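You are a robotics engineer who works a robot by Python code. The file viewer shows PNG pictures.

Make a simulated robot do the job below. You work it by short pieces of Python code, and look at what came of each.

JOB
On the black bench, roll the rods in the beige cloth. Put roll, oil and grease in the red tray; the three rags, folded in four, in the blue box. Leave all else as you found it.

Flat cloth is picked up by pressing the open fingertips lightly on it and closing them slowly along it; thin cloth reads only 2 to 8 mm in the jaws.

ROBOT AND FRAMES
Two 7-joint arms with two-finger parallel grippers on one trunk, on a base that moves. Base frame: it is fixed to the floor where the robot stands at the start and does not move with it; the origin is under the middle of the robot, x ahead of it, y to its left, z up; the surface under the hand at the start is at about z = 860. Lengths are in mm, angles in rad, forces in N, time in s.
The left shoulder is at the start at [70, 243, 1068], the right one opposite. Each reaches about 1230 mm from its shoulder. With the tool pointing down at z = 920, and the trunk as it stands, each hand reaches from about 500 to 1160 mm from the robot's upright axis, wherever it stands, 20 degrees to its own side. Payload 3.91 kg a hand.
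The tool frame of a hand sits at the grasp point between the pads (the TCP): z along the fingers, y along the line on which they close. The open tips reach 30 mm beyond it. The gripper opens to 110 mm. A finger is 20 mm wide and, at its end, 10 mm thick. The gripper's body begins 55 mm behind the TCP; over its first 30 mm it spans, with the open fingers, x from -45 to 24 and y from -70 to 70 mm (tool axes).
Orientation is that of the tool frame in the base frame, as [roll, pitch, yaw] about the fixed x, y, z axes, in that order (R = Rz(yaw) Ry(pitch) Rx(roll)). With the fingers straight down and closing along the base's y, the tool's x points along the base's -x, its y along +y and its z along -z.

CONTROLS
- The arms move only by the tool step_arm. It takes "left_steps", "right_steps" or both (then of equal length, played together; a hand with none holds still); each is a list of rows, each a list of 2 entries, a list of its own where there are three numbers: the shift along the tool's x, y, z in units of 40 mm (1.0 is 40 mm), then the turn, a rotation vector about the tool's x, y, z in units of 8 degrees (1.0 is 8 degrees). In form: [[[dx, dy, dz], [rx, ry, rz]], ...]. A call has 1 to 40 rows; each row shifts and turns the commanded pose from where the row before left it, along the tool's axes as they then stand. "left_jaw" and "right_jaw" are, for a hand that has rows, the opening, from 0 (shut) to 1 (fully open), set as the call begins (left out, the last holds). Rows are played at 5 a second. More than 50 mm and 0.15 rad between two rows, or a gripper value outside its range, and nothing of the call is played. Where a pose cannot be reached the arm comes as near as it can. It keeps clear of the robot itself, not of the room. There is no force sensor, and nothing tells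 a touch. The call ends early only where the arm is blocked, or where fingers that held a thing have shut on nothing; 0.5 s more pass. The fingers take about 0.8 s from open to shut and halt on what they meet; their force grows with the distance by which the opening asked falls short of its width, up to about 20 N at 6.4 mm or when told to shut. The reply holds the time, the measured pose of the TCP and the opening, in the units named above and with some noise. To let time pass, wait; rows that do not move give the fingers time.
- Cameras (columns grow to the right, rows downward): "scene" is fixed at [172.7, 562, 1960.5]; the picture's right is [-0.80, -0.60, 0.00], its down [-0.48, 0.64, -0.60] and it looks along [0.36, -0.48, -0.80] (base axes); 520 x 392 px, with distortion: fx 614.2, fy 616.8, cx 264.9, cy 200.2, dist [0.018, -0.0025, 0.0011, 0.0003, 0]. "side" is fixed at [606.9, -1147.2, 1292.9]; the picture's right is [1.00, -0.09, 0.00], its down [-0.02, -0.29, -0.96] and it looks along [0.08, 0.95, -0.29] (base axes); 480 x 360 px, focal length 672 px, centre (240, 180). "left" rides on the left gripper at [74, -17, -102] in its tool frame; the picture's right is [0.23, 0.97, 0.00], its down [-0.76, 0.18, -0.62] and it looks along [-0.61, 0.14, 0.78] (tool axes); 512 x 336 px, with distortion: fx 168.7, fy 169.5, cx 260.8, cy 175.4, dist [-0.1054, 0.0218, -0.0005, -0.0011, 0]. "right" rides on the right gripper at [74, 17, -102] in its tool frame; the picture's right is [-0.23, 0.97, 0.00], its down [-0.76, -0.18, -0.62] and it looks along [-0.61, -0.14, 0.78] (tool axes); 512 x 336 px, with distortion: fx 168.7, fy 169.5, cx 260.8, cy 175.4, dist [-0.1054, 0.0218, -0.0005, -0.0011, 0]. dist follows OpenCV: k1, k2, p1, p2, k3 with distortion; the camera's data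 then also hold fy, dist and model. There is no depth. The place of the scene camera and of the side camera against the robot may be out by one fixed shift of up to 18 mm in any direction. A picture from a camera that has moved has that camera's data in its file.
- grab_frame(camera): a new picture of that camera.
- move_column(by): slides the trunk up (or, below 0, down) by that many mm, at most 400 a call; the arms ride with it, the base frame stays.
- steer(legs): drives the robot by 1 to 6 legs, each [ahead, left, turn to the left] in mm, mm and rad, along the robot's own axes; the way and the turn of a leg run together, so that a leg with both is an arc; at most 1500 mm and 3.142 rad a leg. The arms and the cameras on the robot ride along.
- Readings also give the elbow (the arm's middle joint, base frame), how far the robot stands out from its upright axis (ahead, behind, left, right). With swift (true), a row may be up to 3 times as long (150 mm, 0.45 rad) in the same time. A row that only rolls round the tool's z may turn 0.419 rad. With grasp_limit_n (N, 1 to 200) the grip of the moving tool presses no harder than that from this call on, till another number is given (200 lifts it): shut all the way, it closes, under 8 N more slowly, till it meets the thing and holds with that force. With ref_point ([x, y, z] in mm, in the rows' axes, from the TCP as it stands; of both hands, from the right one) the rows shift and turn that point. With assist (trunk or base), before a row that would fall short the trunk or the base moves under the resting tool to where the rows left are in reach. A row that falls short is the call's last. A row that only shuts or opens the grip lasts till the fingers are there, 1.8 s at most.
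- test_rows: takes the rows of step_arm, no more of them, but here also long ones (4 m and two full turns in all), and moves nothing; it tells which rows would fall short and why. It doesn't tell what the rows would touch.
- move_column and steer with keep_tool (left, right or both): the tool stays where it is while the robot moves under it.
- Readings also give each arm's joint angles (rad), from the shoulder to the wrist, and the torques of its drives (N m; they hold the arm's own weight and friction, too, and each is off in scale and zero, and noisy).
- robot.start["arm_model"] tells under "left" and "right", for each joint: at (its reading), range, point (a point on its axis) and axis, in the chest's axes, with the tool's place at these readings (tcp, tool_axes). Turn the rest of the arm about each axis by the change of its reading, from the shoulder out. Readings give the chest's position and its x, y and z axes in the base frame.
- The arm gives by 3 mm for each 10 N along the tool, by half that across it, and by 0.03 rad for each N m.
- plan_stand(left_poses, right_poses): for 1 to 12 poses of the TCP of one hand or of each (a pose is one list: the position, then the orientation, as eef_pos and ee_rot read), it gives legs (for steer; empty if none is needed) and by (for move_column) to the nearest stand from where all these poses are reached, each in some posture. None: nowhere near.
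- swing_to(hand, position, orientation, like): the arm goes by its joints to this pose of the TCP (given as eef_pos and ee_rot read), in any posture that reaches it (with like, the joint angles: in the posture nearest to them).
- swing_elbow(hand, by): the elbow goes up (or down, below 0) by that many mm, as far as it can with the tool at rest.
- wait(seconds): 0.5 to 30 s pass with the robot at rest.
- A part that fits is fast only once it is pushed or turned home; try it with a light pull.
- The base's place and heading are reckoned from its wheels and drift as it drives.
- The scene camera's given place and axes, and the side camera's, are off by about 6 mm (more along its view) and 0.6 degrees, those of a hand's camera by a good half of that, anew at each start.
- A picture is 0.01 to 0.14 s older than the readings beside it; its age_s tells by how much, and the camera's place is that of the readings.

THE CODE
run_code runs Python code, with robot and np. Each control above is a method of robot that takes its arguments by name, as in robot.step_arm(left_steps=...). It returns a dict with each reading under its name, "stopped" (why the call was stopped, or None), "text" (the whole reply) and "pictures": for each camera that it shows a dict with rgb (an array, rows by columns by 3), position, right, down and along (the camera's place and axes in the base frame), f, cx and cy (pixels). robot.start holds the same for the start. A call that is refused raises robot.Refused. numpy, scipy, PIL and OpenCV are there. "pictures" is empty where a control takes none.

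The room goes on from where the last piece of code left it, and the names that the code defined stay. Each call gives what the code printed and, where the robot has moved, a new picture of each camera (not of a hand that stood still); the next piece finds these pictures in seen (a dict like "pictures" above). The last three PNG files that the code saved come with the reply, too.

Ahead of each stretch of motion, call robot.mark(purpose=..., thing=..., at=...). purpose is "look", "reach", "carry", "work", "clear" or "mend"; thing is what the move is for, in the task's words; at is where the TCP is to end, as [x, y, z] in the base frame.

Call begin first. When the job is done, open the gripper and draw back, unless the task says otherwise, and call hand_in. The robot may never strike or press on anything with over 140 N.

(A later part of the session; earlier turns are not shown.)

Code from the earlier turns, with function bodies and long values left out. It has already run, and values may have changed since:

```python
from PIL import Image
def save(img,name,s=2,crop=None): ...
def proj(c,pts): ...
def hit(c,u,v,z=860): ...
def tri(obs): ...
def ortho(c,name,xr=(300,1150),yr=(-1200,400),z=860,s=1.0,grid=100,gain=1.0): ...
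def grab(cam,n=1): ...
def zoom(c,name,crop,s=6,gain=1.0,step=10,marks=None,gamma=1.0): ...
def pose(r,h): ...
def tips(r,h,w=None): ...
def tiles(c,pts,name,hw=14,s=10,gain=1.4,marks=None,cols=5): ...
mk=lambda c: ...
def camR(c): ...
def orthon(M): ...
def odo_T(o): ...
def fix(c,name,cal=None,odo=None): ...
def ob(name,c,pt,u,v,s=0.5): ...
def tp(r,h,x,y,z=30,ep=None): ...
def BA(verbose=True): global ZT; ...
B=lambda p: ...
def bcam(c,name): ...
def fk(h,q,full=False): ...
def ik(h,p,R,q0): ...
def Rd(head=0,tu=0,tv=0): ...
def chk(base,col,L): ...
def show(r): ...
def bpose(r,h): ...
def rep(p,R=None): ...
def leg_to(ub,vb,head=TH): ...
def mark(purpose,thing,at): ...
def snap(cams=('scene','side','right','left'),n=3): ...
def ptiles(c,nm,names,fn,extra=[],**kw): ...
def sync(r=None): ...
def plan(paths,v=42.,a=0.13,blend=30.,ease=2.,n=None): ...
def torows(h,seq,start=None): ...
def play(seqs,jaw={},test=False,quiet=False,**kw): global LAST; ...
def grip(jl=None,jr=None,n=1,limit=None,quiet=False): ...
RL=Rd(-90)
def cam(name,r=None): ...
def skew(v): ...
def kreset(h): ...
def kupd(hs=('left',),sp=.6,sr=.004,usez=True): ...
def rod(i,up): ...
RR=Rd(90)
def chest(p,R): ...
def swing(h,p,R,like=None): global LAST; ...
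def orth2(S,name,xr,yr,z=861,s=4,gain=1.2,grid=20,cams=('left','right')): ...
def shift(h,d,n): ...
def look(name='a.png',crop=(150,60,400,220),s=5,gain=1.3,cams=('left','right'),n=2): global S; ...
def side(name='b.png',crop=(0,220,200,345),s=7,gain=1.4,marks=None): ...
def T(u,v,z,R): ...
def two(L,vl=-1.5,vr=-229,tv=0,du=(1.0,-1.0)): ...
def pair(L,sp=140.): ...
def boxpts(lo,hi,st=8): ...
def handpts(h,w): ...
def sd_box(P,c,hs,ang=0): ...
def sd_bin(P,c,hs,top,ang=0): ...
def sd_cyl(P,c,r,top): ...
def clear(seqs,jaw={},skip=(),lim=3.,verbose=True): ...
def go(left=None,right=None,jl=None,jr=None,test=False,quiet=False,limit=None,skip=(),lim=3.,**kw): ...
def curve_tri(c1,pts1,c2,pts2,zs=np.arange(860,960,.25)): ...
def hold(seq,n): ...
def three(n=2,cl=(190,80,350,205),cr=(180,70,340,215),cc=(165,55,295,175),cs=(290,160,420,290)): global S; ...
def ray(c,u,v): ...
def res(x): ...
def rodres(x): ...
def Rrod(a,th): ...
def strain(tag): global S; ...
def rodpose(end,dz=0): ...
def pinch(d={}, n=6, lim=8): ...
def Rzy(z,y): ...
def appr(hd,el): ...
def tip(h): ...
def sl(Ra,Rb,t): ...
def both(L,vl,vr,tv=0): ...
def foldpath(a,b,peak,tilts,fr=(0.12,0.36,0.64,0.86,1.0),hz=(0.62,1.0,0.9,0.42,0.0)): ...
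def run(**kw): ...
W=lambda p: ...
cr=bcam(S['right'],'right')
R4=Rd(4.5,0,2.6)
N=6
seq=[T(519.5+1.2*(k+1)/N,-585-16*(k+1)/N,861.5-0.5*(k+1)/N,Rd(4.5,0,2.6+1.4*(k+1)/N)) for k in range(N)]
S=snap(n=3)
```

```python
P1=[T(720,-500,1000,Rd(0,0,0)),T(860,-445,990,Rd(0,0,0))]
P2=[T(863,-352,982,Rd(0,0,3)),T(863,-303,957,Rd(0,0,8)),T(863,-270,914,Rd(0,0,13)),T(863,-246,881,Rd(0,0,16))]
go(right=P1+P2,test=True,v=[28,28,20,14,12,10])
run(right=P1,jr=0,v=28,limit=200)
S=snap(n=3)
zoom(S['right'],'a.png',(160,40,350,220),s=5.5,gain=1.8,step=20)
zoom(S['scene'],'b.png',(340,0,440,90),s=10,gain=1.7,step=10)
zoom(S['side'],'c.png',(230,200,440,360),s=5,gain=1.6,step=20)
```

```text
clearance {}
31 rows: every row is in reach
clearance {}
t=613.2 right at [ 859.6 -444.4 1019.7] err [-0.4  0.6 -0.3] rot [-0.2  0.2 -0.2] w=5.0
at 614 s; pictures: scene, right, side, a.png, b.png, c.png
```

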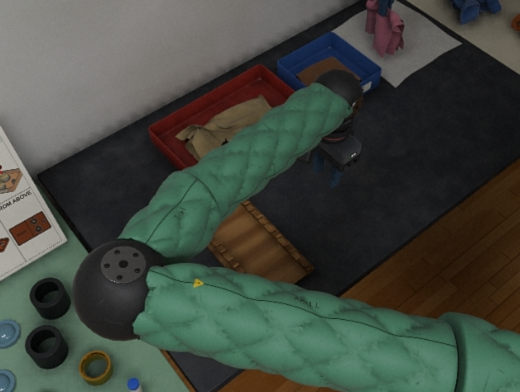

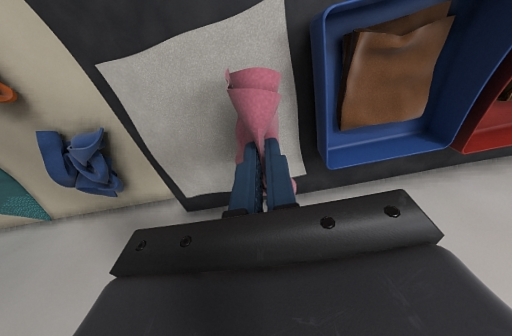

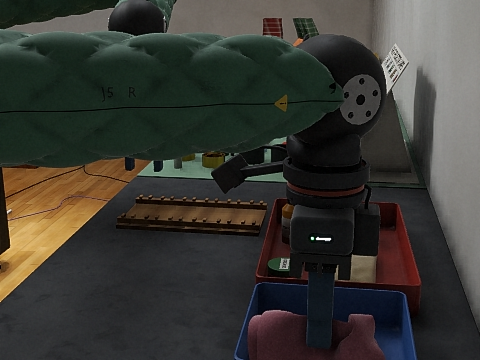

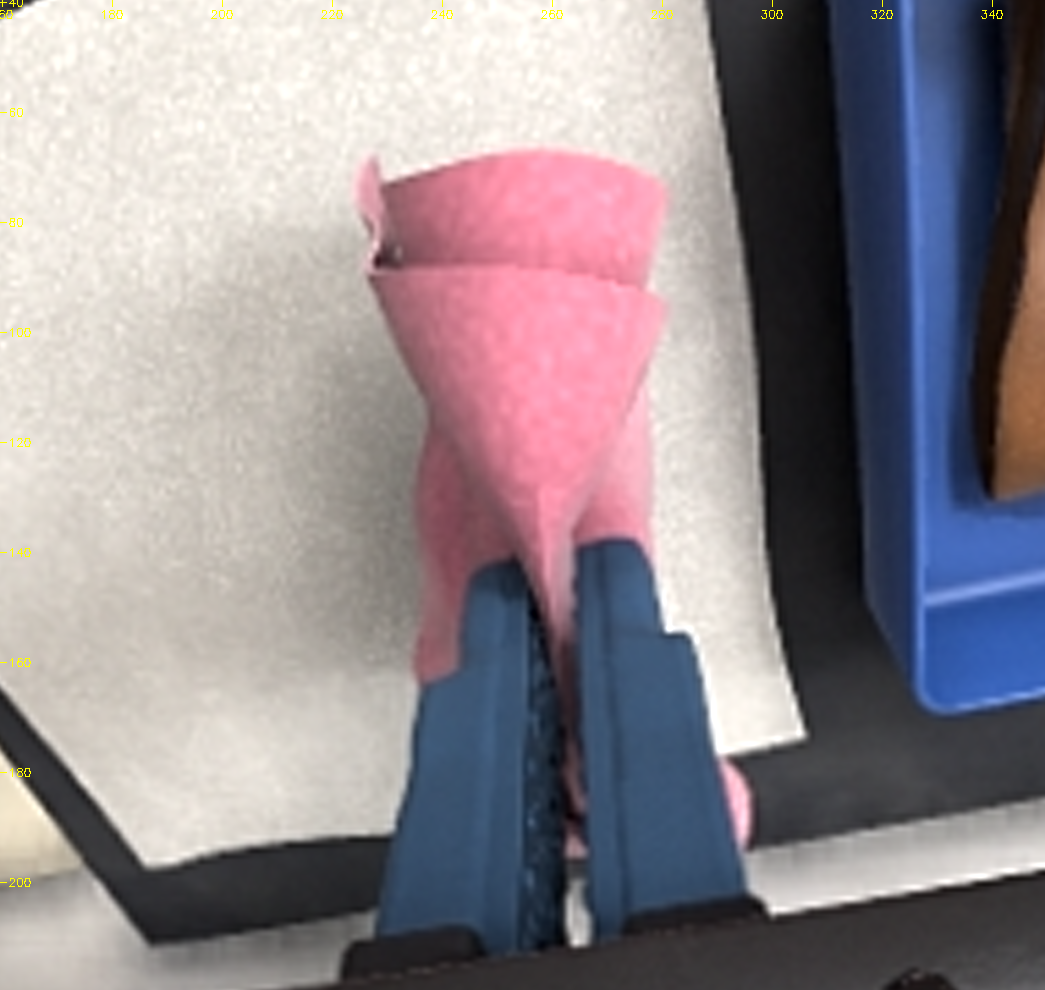

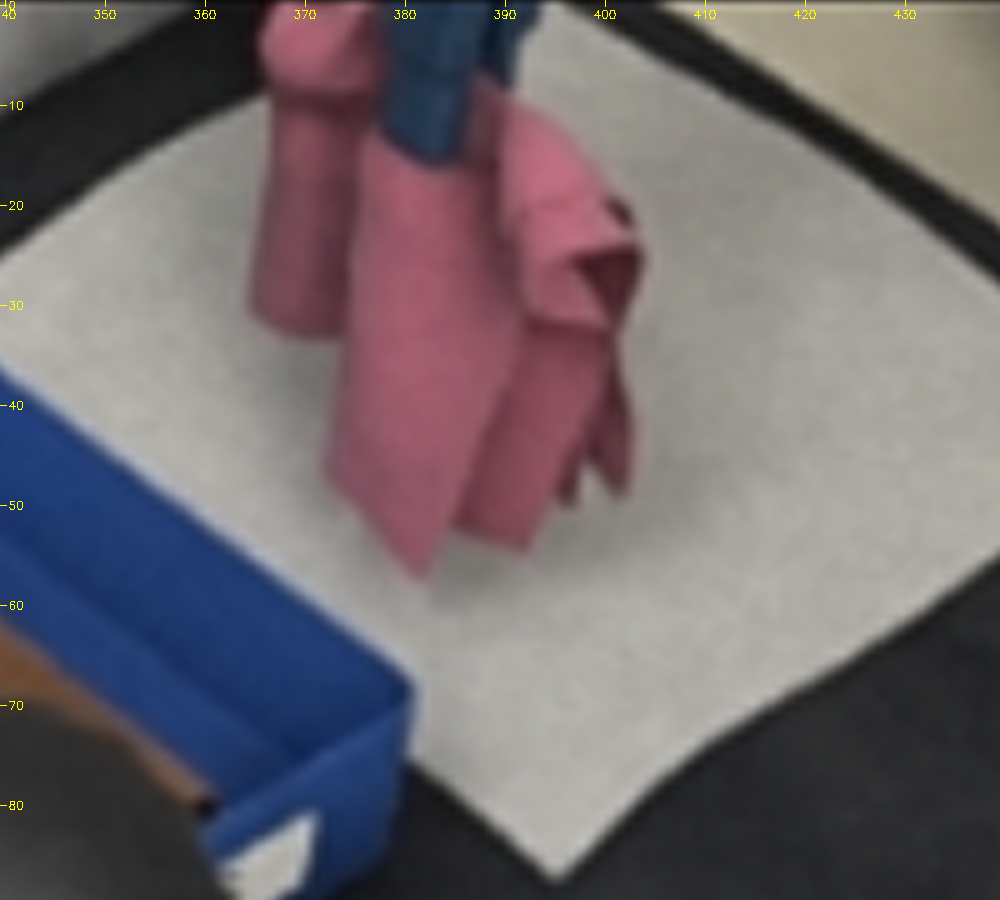

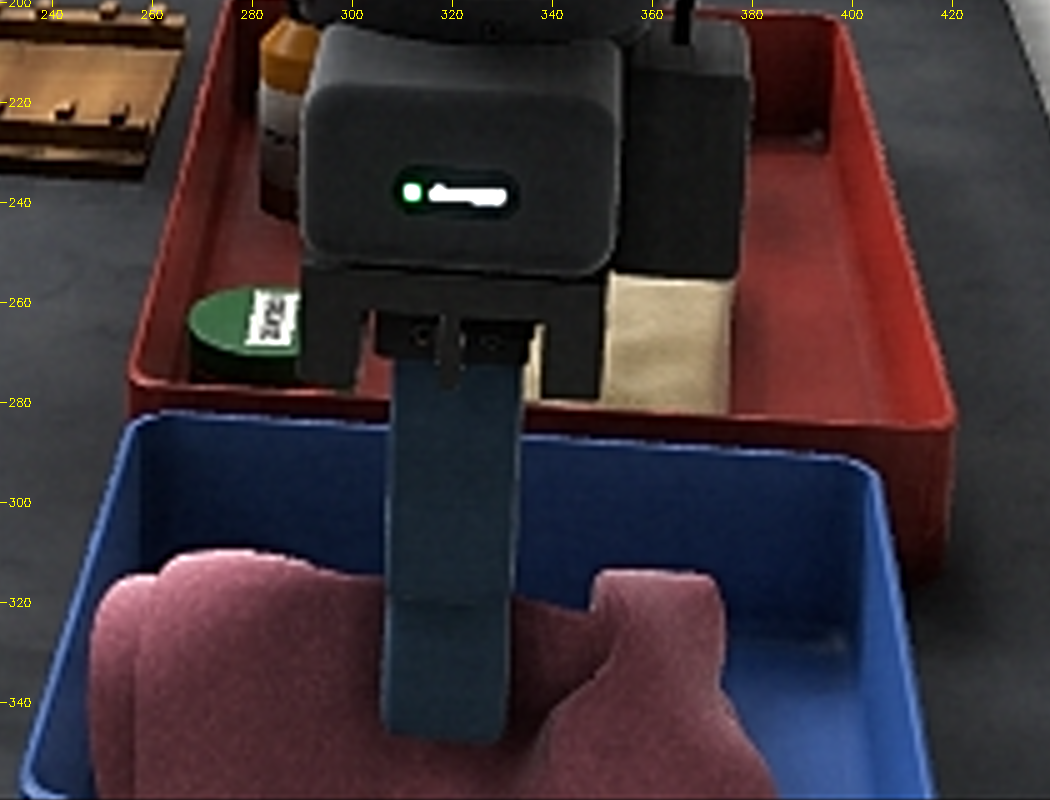

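```python
P2=[T(865,-352,982,Rd(0,0,3)),T(866,-300,957,Rd(0,0,8)),T(866,-264,916,Rd(0,0,13)),T(866,-240,882,Rd(0,0,16))]
run(right=P2,jr=0,v=[18,13,11,9],limit=200)
S=snap(n=3)
zoom(S['right'],'a.png',(110,20,380,230),s=4,gain=1.6,step=20)
zoom(S['scene'],'b.png',(270,20,390,125),s=8,gain=1.7,step=10)
```

```text
clearance {}
t=619.3 right at [ 865.5 -231.9  909.9] err [-0.5 -0.1 -0.9] rot [-0.1  0.2 -0.1] w=4.8
at 619 s; pictures: scene, right, side, a.png, b.png
```

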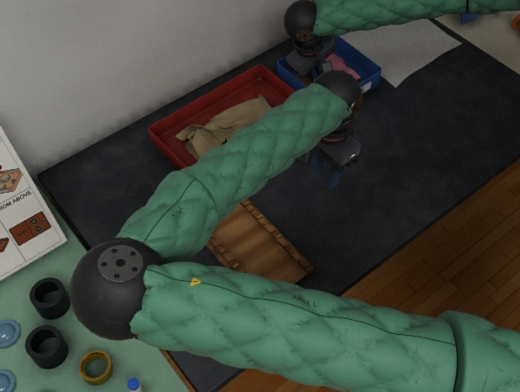

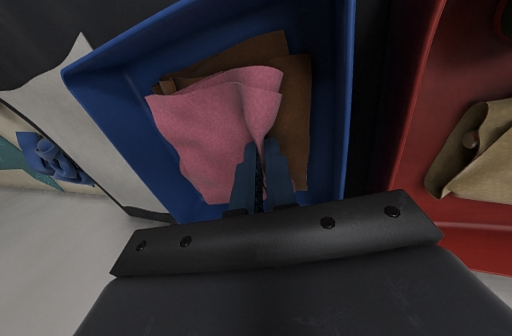

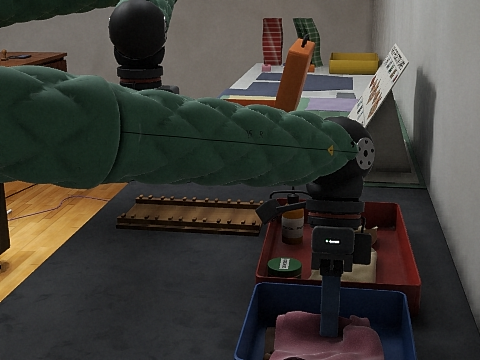

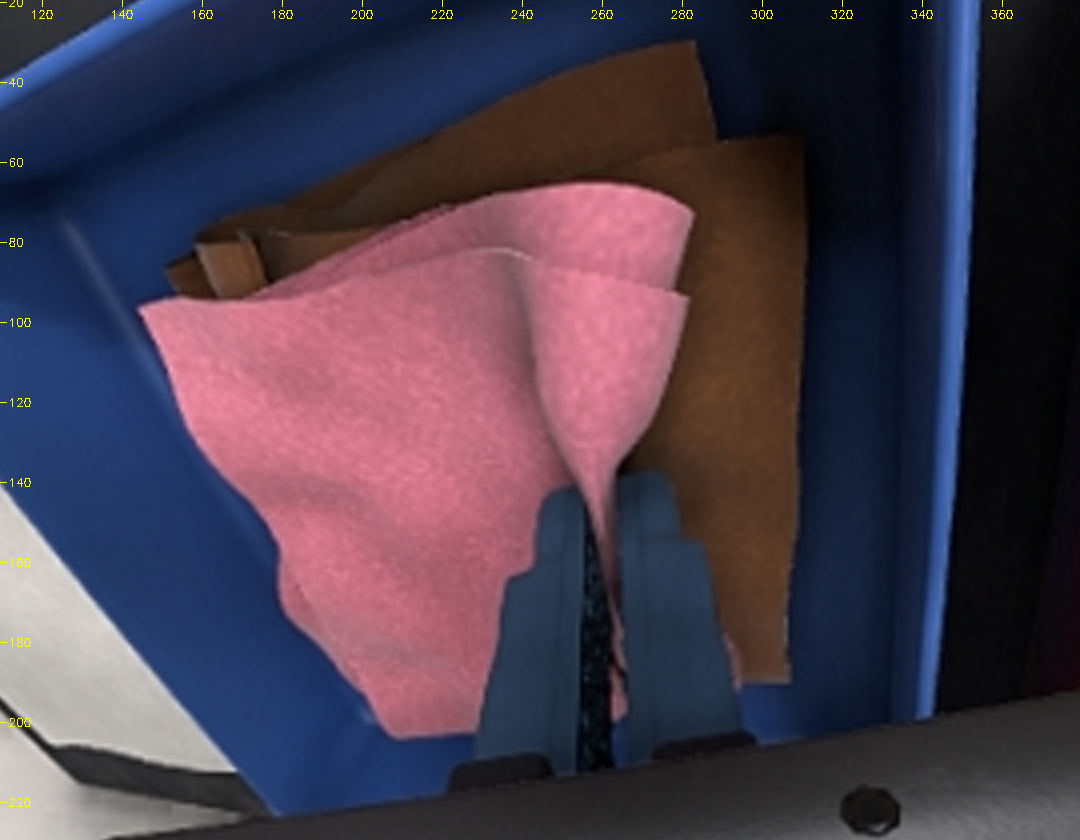

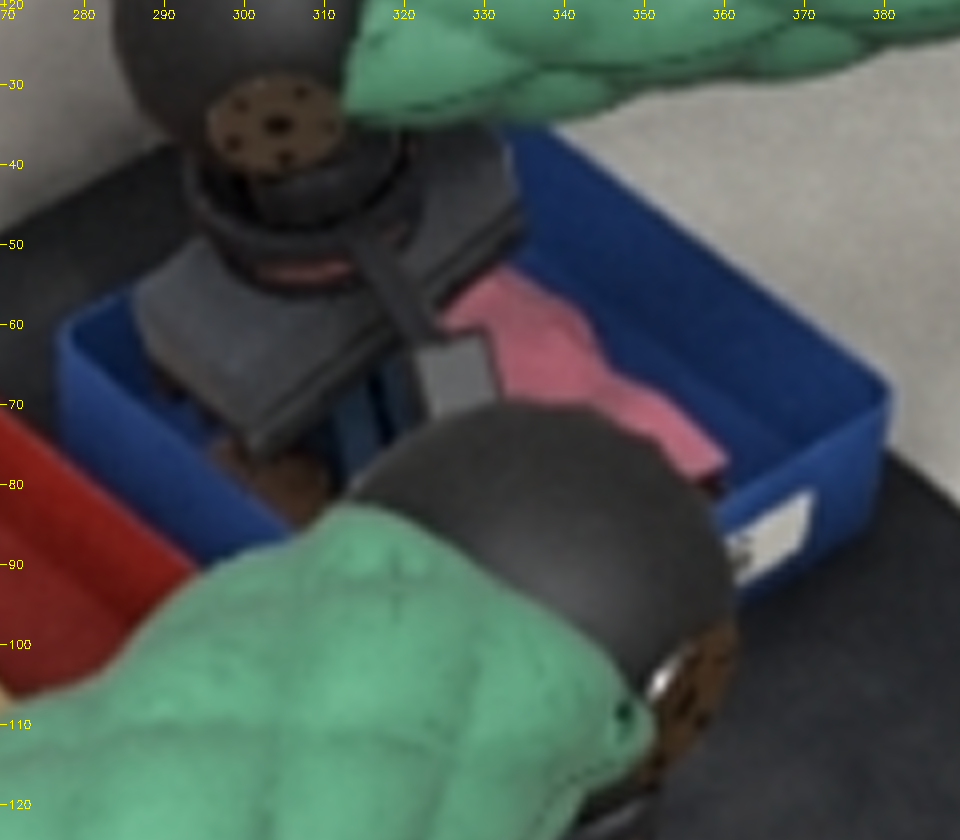

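```python
mark('clear','pink rag',(866,-222,975))
R16=Rd(0,0,16)
play({'right':[T(866,-237,884,R16),T(866,-233,887,R16),T(866,-229,892,R16)]},{'right':24},quiet=True)
run(right=[T(866,-220,915,Rd(0,0,13)),T(864,-230,950,Rd(0,0,8))],jr=24,v=16)
S=snap(('right',),n=2)
zoom(S['right'],'a.png',(130,20,380,230),s=4,gain=1.6,step=20)
```

```text
clearance {('right', 'box'): (13.5, 0)}
t=621.8 right at [ 863.7 -226.   979.3] err [-0.3 -0.2 -0.4] rot [-0.2  0.1  0.1] w=23.8
at 622 s; pictures: scene, right, side, a.png
```

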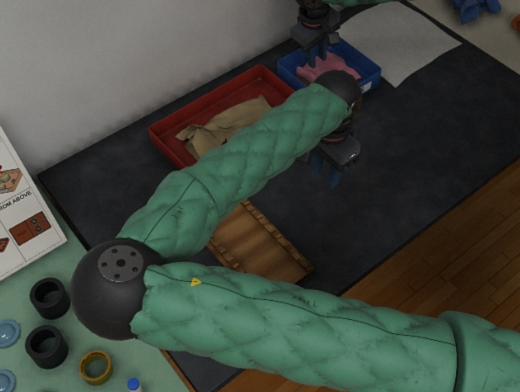

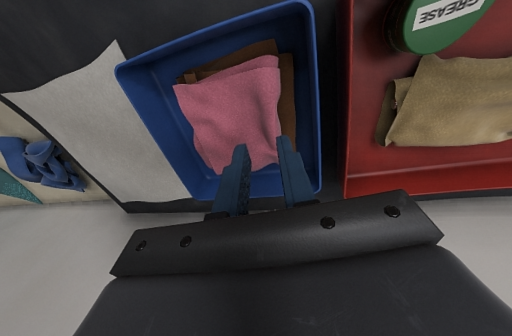

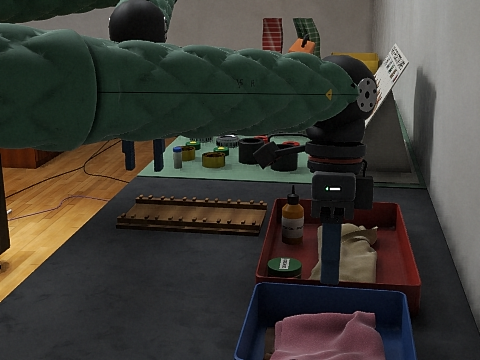

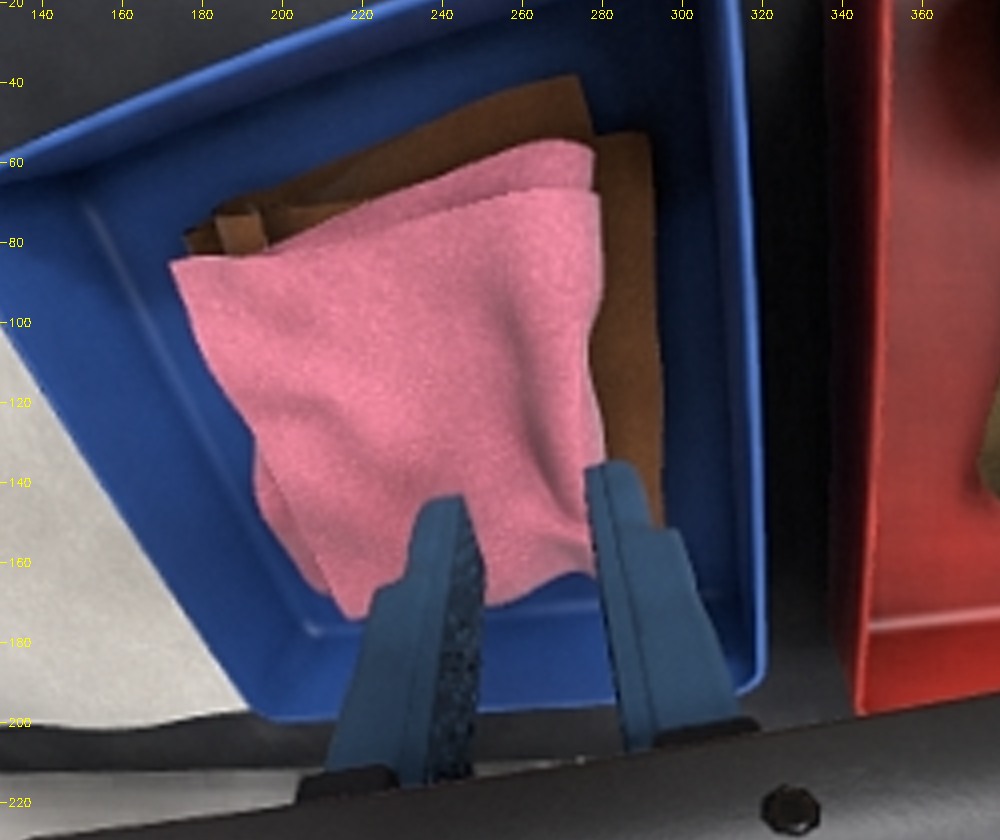

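```python
S=snap(('right',),n=4)
cr=bcam(S['right'],'right')
ortho(cr,'a.png',xr=(750,980),yr=(-390,-160),z=872,s=4,grid=20,gain=1.7)
zoom(S['right'],'b.png',(360,30,512,170),s=6.5,gain=1.8,step=20)
```

```text
at 622 s; pictures: a.png, b.png
```

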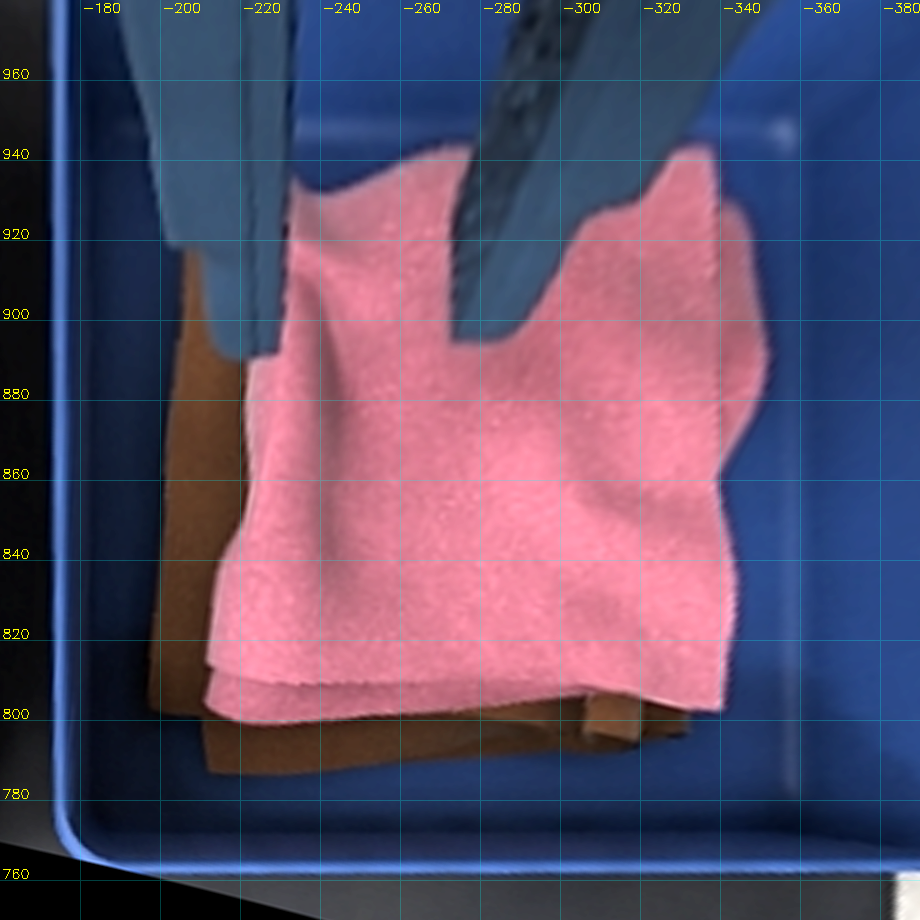

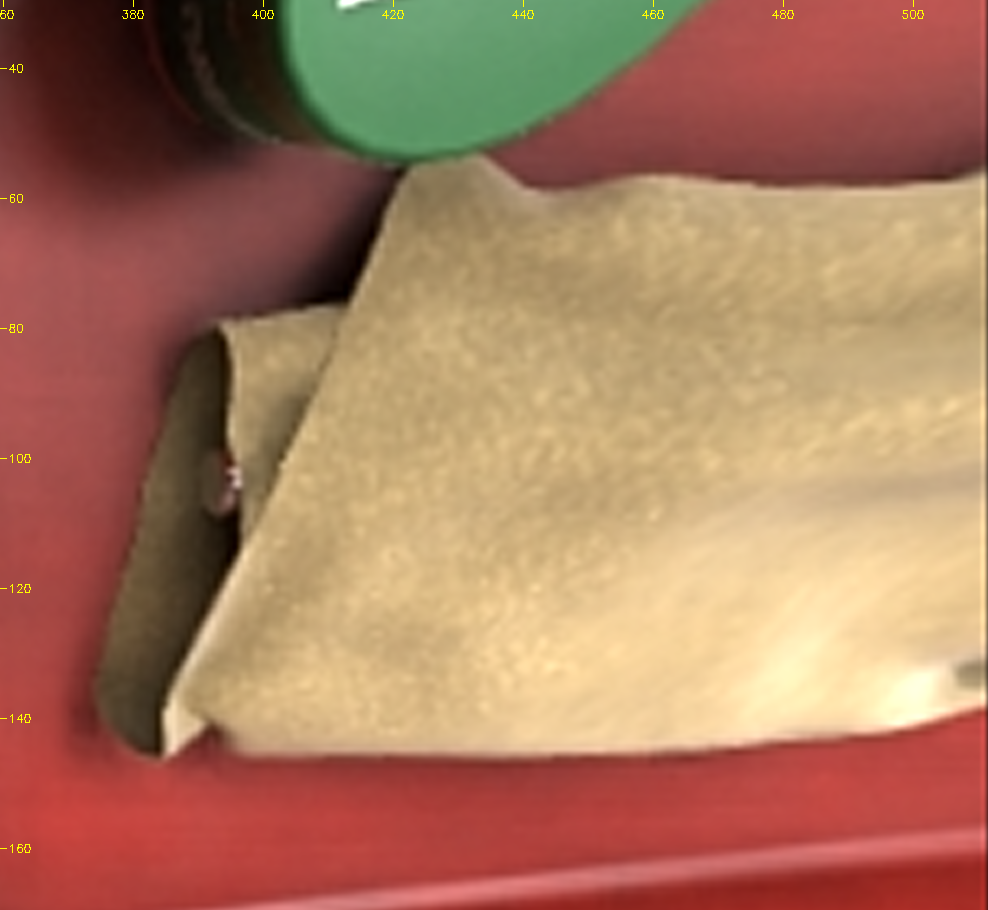

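```python
mark('reach','white rag',(763,-403,915))
PL=[T(630,-150,1000,RL),T(730,-365,975,RL),T(760,-402,930,RL),T(763,-403,885,RL)]
PR=[T(830,-420,965,Rd(40,0,3)),T(785,-605,945,Rd(82,0,0)),T(770,-641,915,RR),T(769,-643,885,RR)]
run(left=PL,right=PR,jl=36,jr=36,v=[42,42,32,20])
S=snap(n=3)
cl=bcam(S['left'],'left');cr=bcam(S['right'],'right')
a=ortho(cl,None,xr=(700,820),yr=(-470,-350),z=861.5,s=5,grid=10,gain=1.3)
b=ortho(cr,None,xr=(700,820),yr=(-700,-580),z=861.5,s=5,grid=10,gain=1.3)
Image.fromarray(np.hstack([a,b])).save('a.png')
```

```text
clearance {}
t=626.3 left at [ 763.7 -403.3  916.3] err [ 0.7 -0.3  1.3] rot [ 0.2 -0.1 -0.1] w=35.5
t=626.3 right at [ 769.2 -642.6  914.6] err [ 0.2  0.4 -0.4] rot [ 0.   0.2 -0.3] w=35.8
at 626 s; pictures: scene, right, left, side, a.png
```

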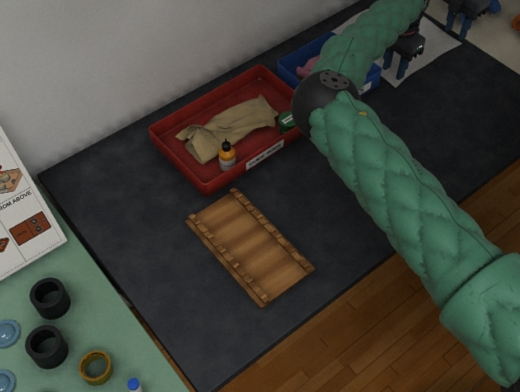

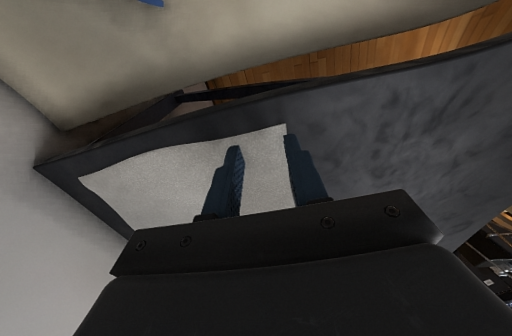

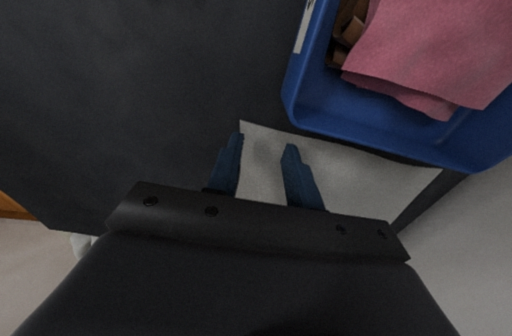

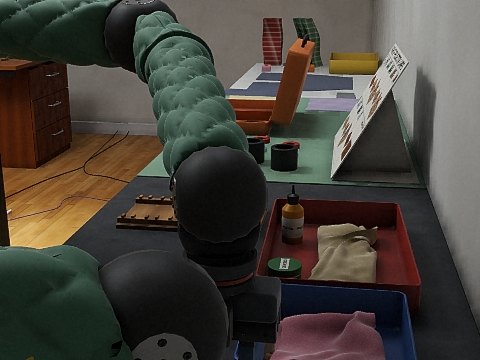

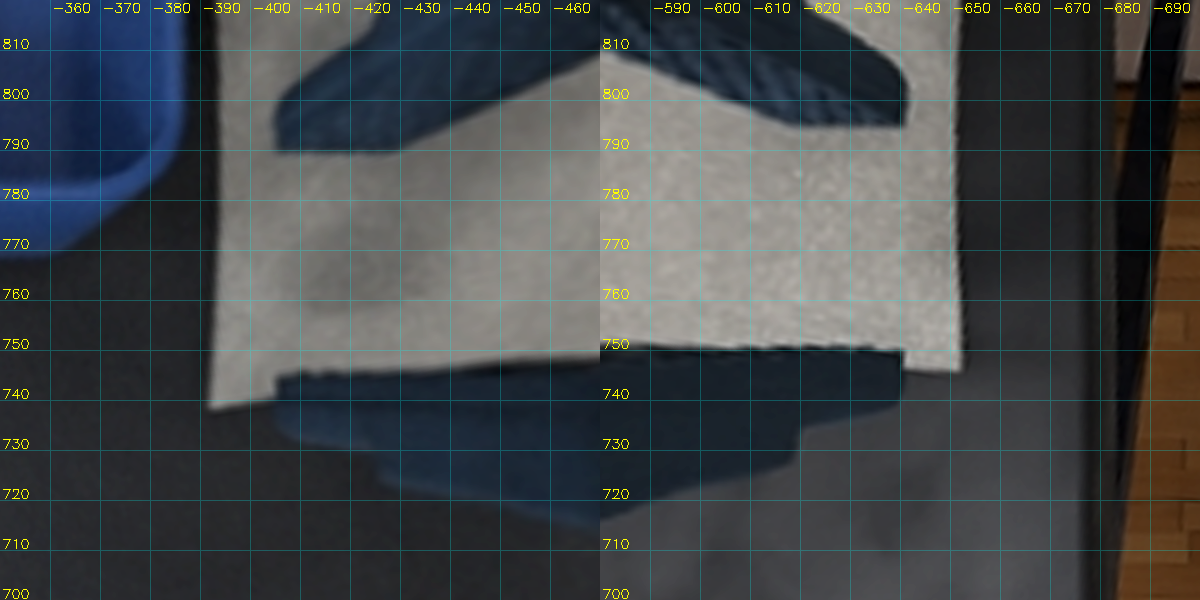

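```python
RLw=Rd(-90,0.1,0);RRw=Rd(90,-0.2,0)
go(left=[T(763.5,-405,869,RLw),T(763.5,-405,857.6,RLw)],right=[T(770,-640.5,869,RRw),T(770,-640.5,859,RRw)],v=[12,5],jl=36,jr=36)
play({h:hold(shift(h,(2,0,0),2),1) for h in('left','right')},{'left':22,'right':22},grasp_limit_n=200)
look('a.png',crop=(190,90,350,210),s=5,gain=1.3)
```

```text
clearance {}
t=627.7 left at [ 763.5 -405.6  891.4] err [-0.  -0.6  3.8] rot [ 0.1 -0.3 -0.1] w=35.5
t=627.7 right at [ 769.2 -640.3  892. ] err [-0.7  0.2  3. ] rot [-0.2 -0.1  0.2] w=35.8
t=628.6 left at [ 766.  -405.9  891.5] err [ 0.4 -0.9  3.9] rot [-0.  -0.3 -0.1] w=20.2
t=628.6 right at [ 771.3 -640.2  892. ] err [-0.6  0.3  3. ] rot [-0.1 -0.   0.2] w=21.0
at 629 s; pictures: scene, right, left, side, a.png
```

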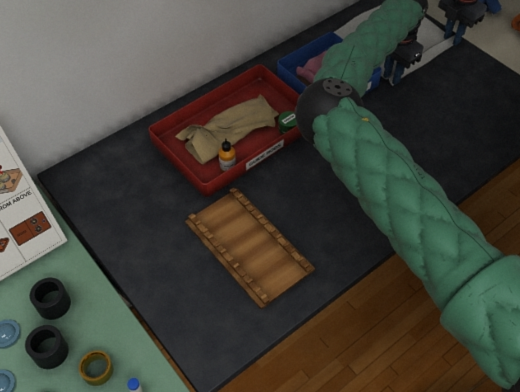

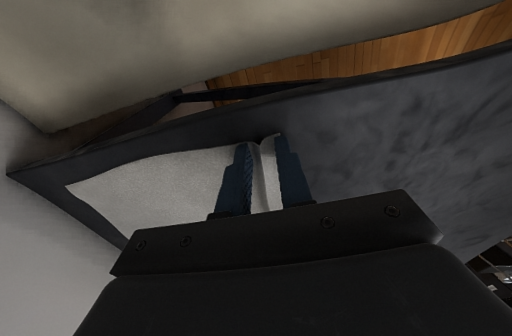

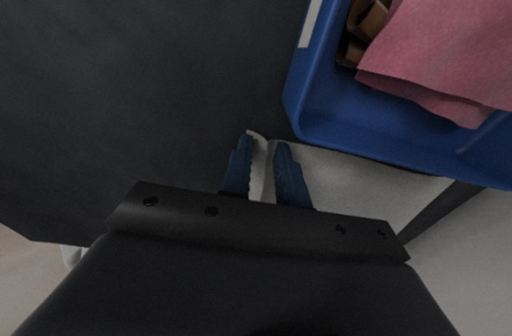

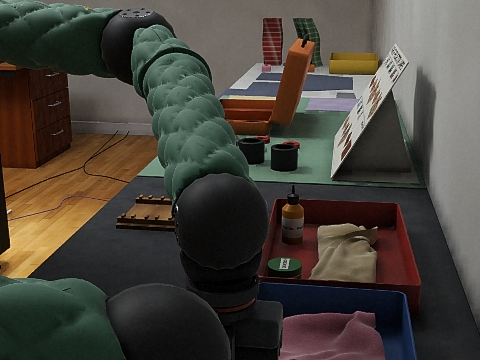

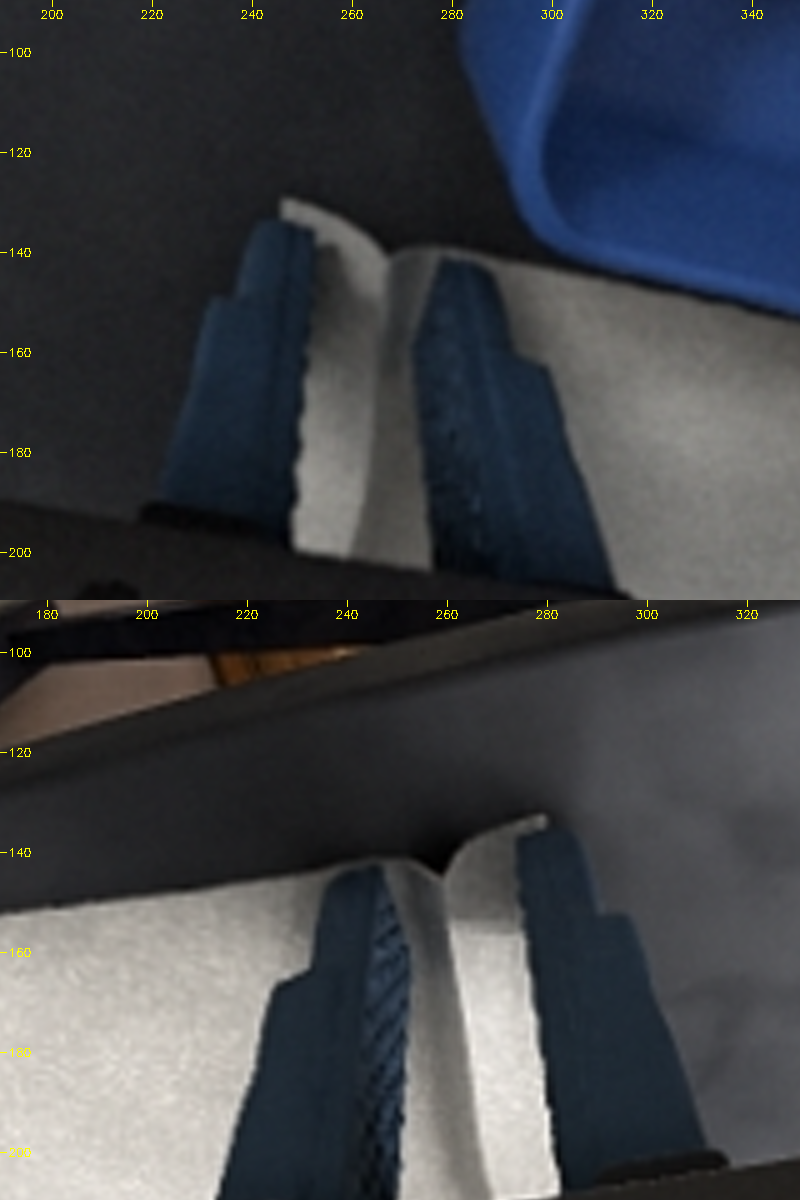

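```python
play({h:hold(shift(h,(3,0,0.8),3),1) for h in('left','right')},{'left':0,'right':0},grasp_limit_n=200)
mark('work','white rag',(455,-392,905))
PL=[T(755,-405,876,Rd(-90,-3,0)),T(620,-397,879,Rd(-90,-6,0)),T(455,-392,877,Rd(-90,-4,0))]
PR=[T(760,-640.5,876,Rd(90,-3,0)),T(622,-632,879,Rd(90,-6,0)),T(457,-627,877,Rd(90,-4,0))]
run(left=PL,right=PR,jl=0,jr=0,v=[10,24,22],limit=200)
S=snap(n=3)
cl=bcam(S['left'],'left');cr=bcam(S['right'],'right')
a=ortho(cl,None,xr=(420,740),yr=(-500,-340),z=861.5,s=3,grid=20,gain=1.3)
b=ortho(cr,None,xr=(420,740),yr=(-690,-530),z=861.5,s=3,grid=20,gain=1.5)
Image.fromarray(np.hstack([a,b])).save('a.png')
c=bcam(S['scene'],'scene')
ortho(c,'b.png',xr=(400,800),yr=(-700,-300),z=861.5,s=2.3,grid=50,gain=1.3)
```

```text
t=629.6 left at [ 768.7 -406.1  891.5] err [ 0.1 -1.1  3.1] rot [-0.  -0.2 -0.1] w=3.0
t=629.6 right at [ 774.3 -640.7  892.1] err [-0.6 -0.2  2.3] rot [ 0.1 -0.   0.1] w=3.0
clearance {}
t=633.6 left at [ 453.  -391.7  907. ] err [0.1 0.3 0.1] rot [ 0.  -0.2  0.1] w=3.0
t=633.6 right at [ 454.5 -626.6  907.6] err [-0.4  0.4  0.7] rot [-0.2  0.   0.1] w=2.8
at 634 s; pictures: scene, right, left, side, a.png, b.png
```

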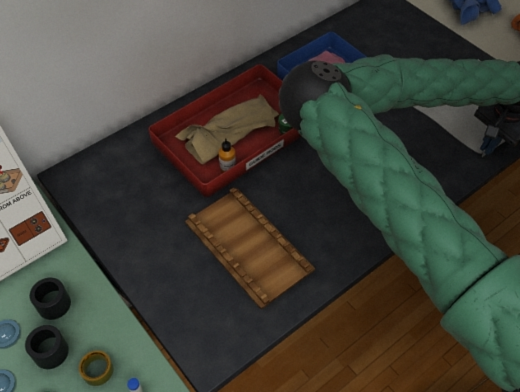

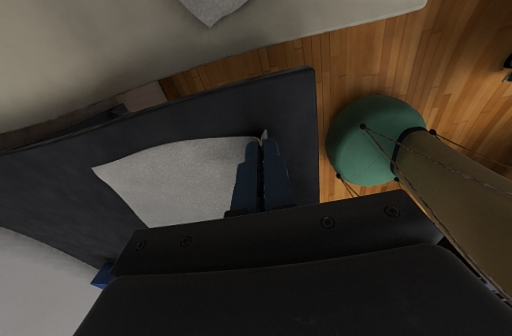

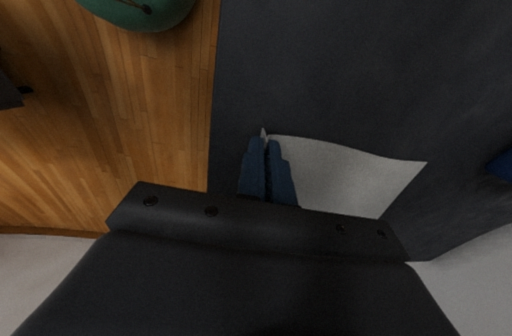

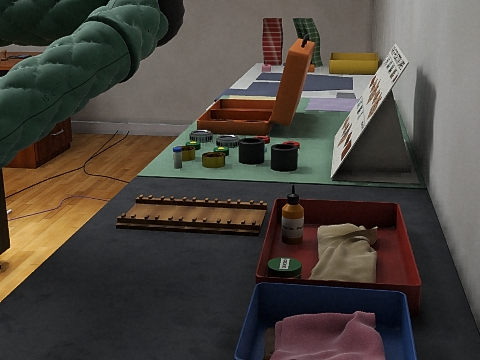

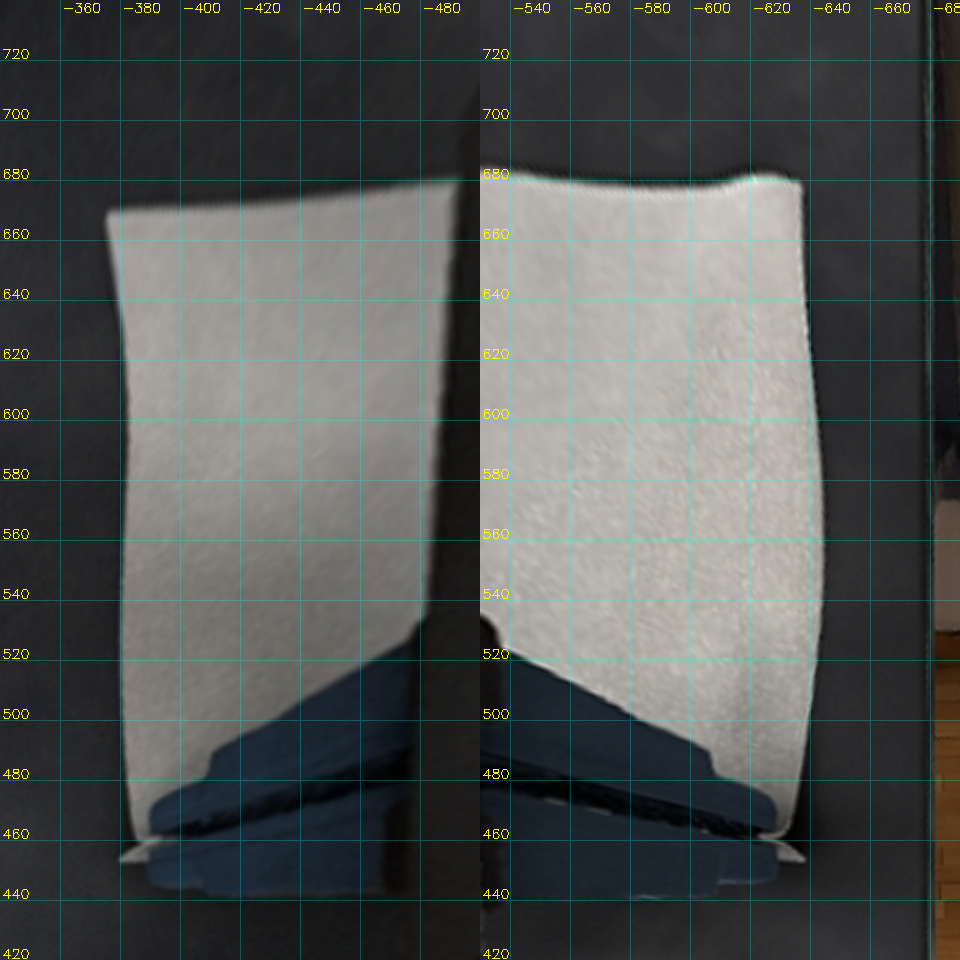

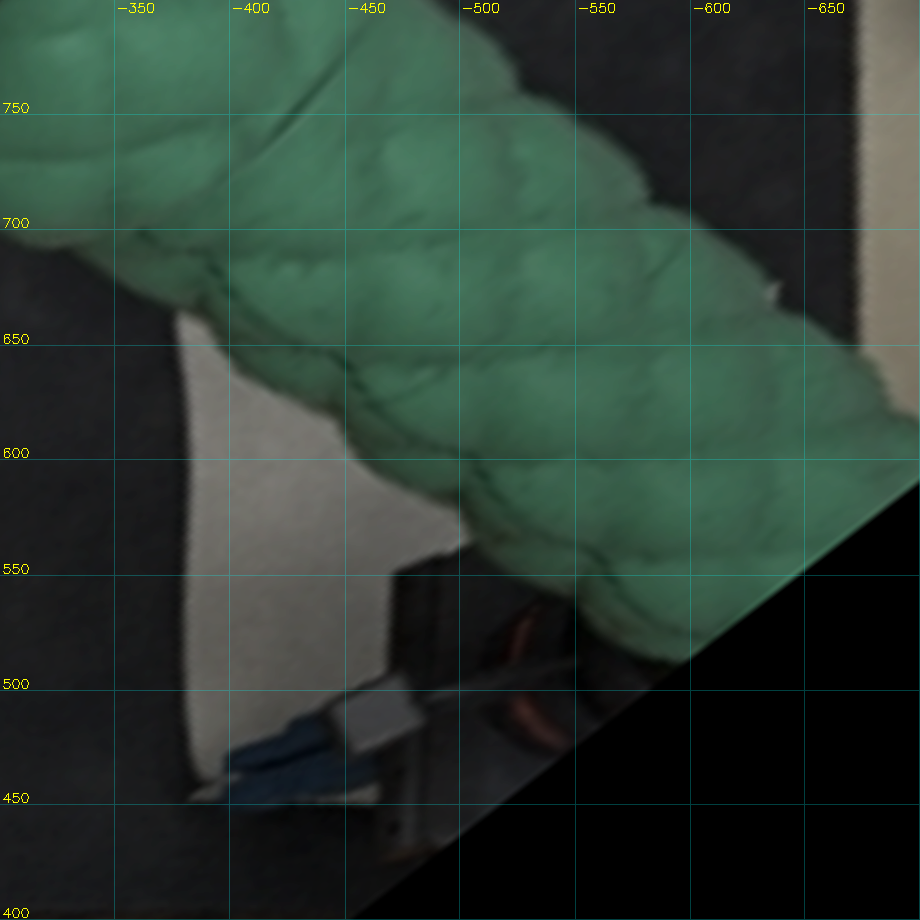

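```python
mark('work','white rag',(646,-400,900))
FL_=foldpath((455,-392,877),(628,-400,874),936,None)
FR_=foldpath((457,-627,877),(637,-635,874),936,None)
tl=[0,8,19,30,37]
PL=[T(*p,Rd(-90,t,0)) for p,t in zip(FL_,tl)];PR=[T(*p,Rd(90,t,0)) for p,t in zip(FR_,tl)]
run(left=PL,right=PR,jl=0,jr=0,v=16,limit=200)
S=snap(n=3)
look('a.png',crop=(150,70,380,220),s=4,gain=1.3)
cl=bcam(S['left'],'left');cr=bcam(S['right'],'right')
a=ortho(cl,None,xr=(500,740),yr=(-500,-340),z=863,s=3.5,grid=20,gain=1.3)
b=ortho(cr,None,xr=(500,740),yr=(-690,-530),z=863,s=3.5,grid=20,gain=1.5)
Image.fromarray(np.hstack([a,b])).save('b.png')
```

```text
clearance {}
t=638.1 left at [ 646.5 -400.3  898.5] err [ 0.4 -0.3  0.5] rot [ 0.1 -0.  -0.1] w=3.0
t=638.1 right at [ 655.4 -634.6  897.7] err [ 0.4  0.4 -0.3] rot [-0.3  0.1 -0.1] w=2.8
at 638 s; pictures: scene, right, left, side, a.png, b.png
```

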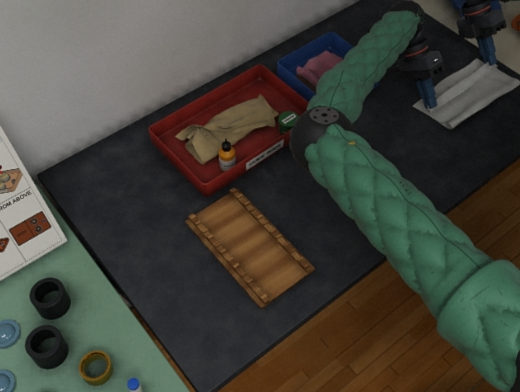

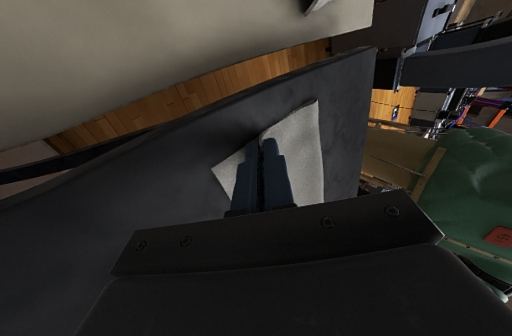

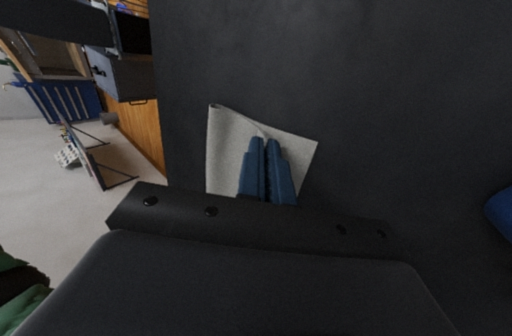

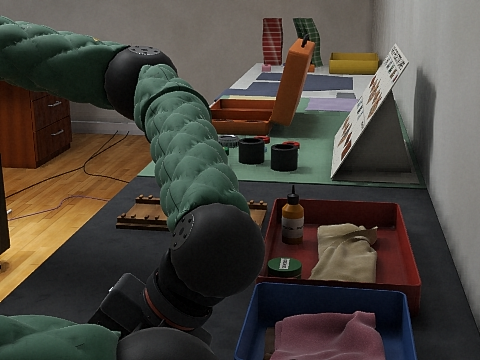

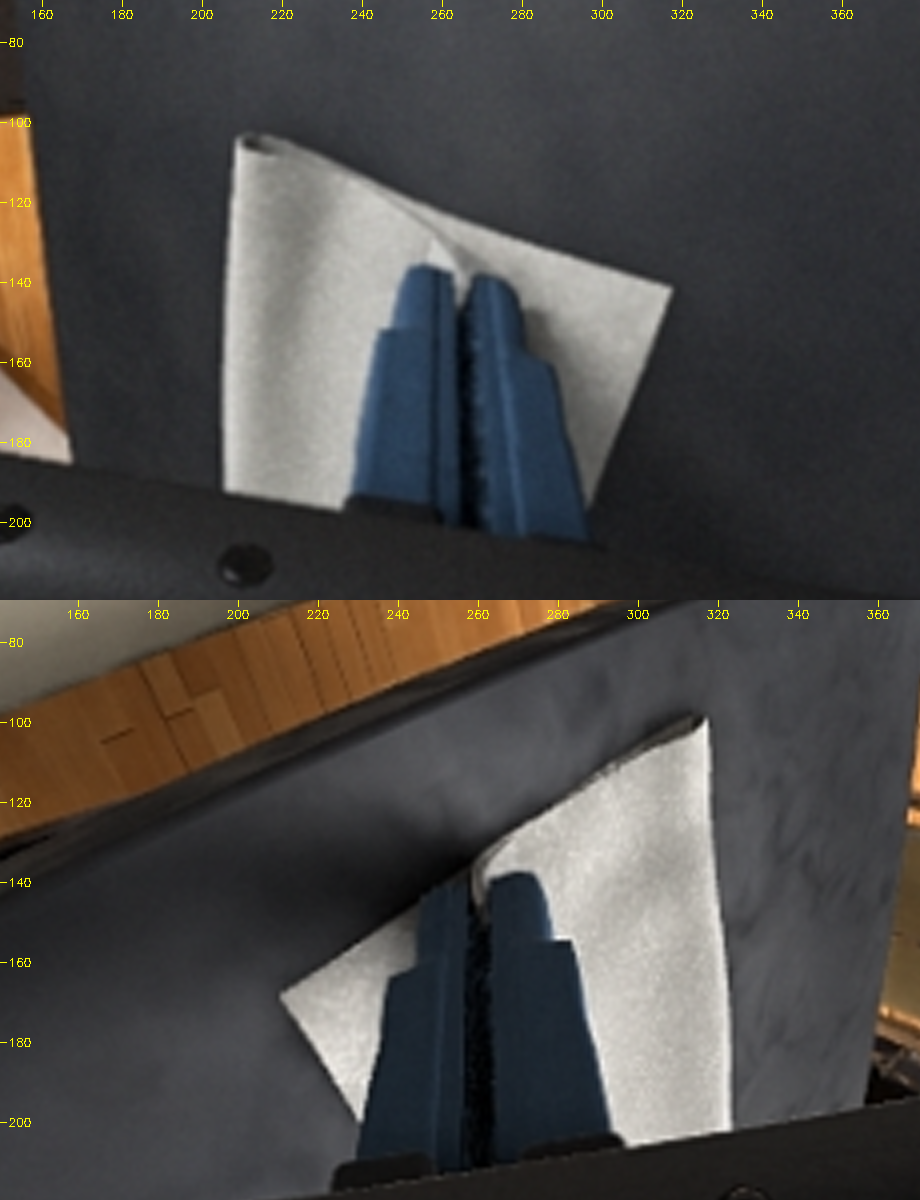

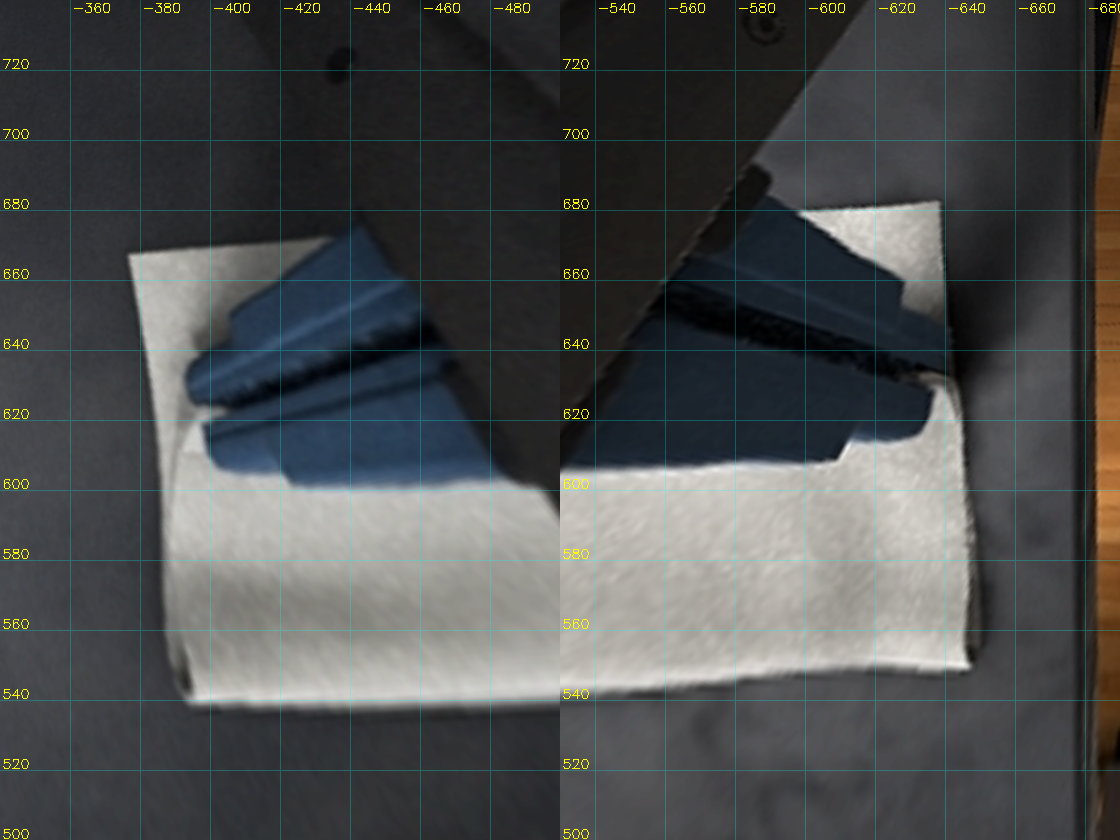

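```python
mark('clear','white rag',(675,-400,945))
RLt=Rd(-90,37,0);RRt=Rd(90,37,0)
play({'left':[T(629,-400,876.5,RLt),T(631,-400,879,RLt),T(635,-400,881,RLt)],
      'right':[T(638,-635,876.5,RRt),T(640,-635,879,RRt),T(644,-635,881,RRt)]},{'left':20,'right':20},quiet=True)
PL=[T(655,-401,889,Rd(-90,34,0)),T(662,-400,920,Rd(-90,22,0))]
PR=[T(664,-635,889,Rd(90,34,0)),T(671,-635,920,Rd(90,22,0))]
run(left=PL,right=PR,jl=20,jr=20,v=12)
S=snap(n=3)
c=bcam(S['scene'],'scene')
ortho(c,'b.png',xr=(480,740),yr=(-700,-330),z=863,s=3,grid=20,gain=1.3)
```

```text
clearance {('left', 'box'): (19.9, 1)}
t=641.5 left at [ 673.9 -400.4  948.5] err [ 0.7 -0.4  0.7] rot [ 0.1 -0.2 -0.1] w=20.0
t=641.5 right at [ 682.3 -634.9  947.9] err [0.1 0.1 0.1] rot [ 0.  -0.1  0. ] w=19.8
at 641 s; pictures: scene, right, left, side, b.png
```

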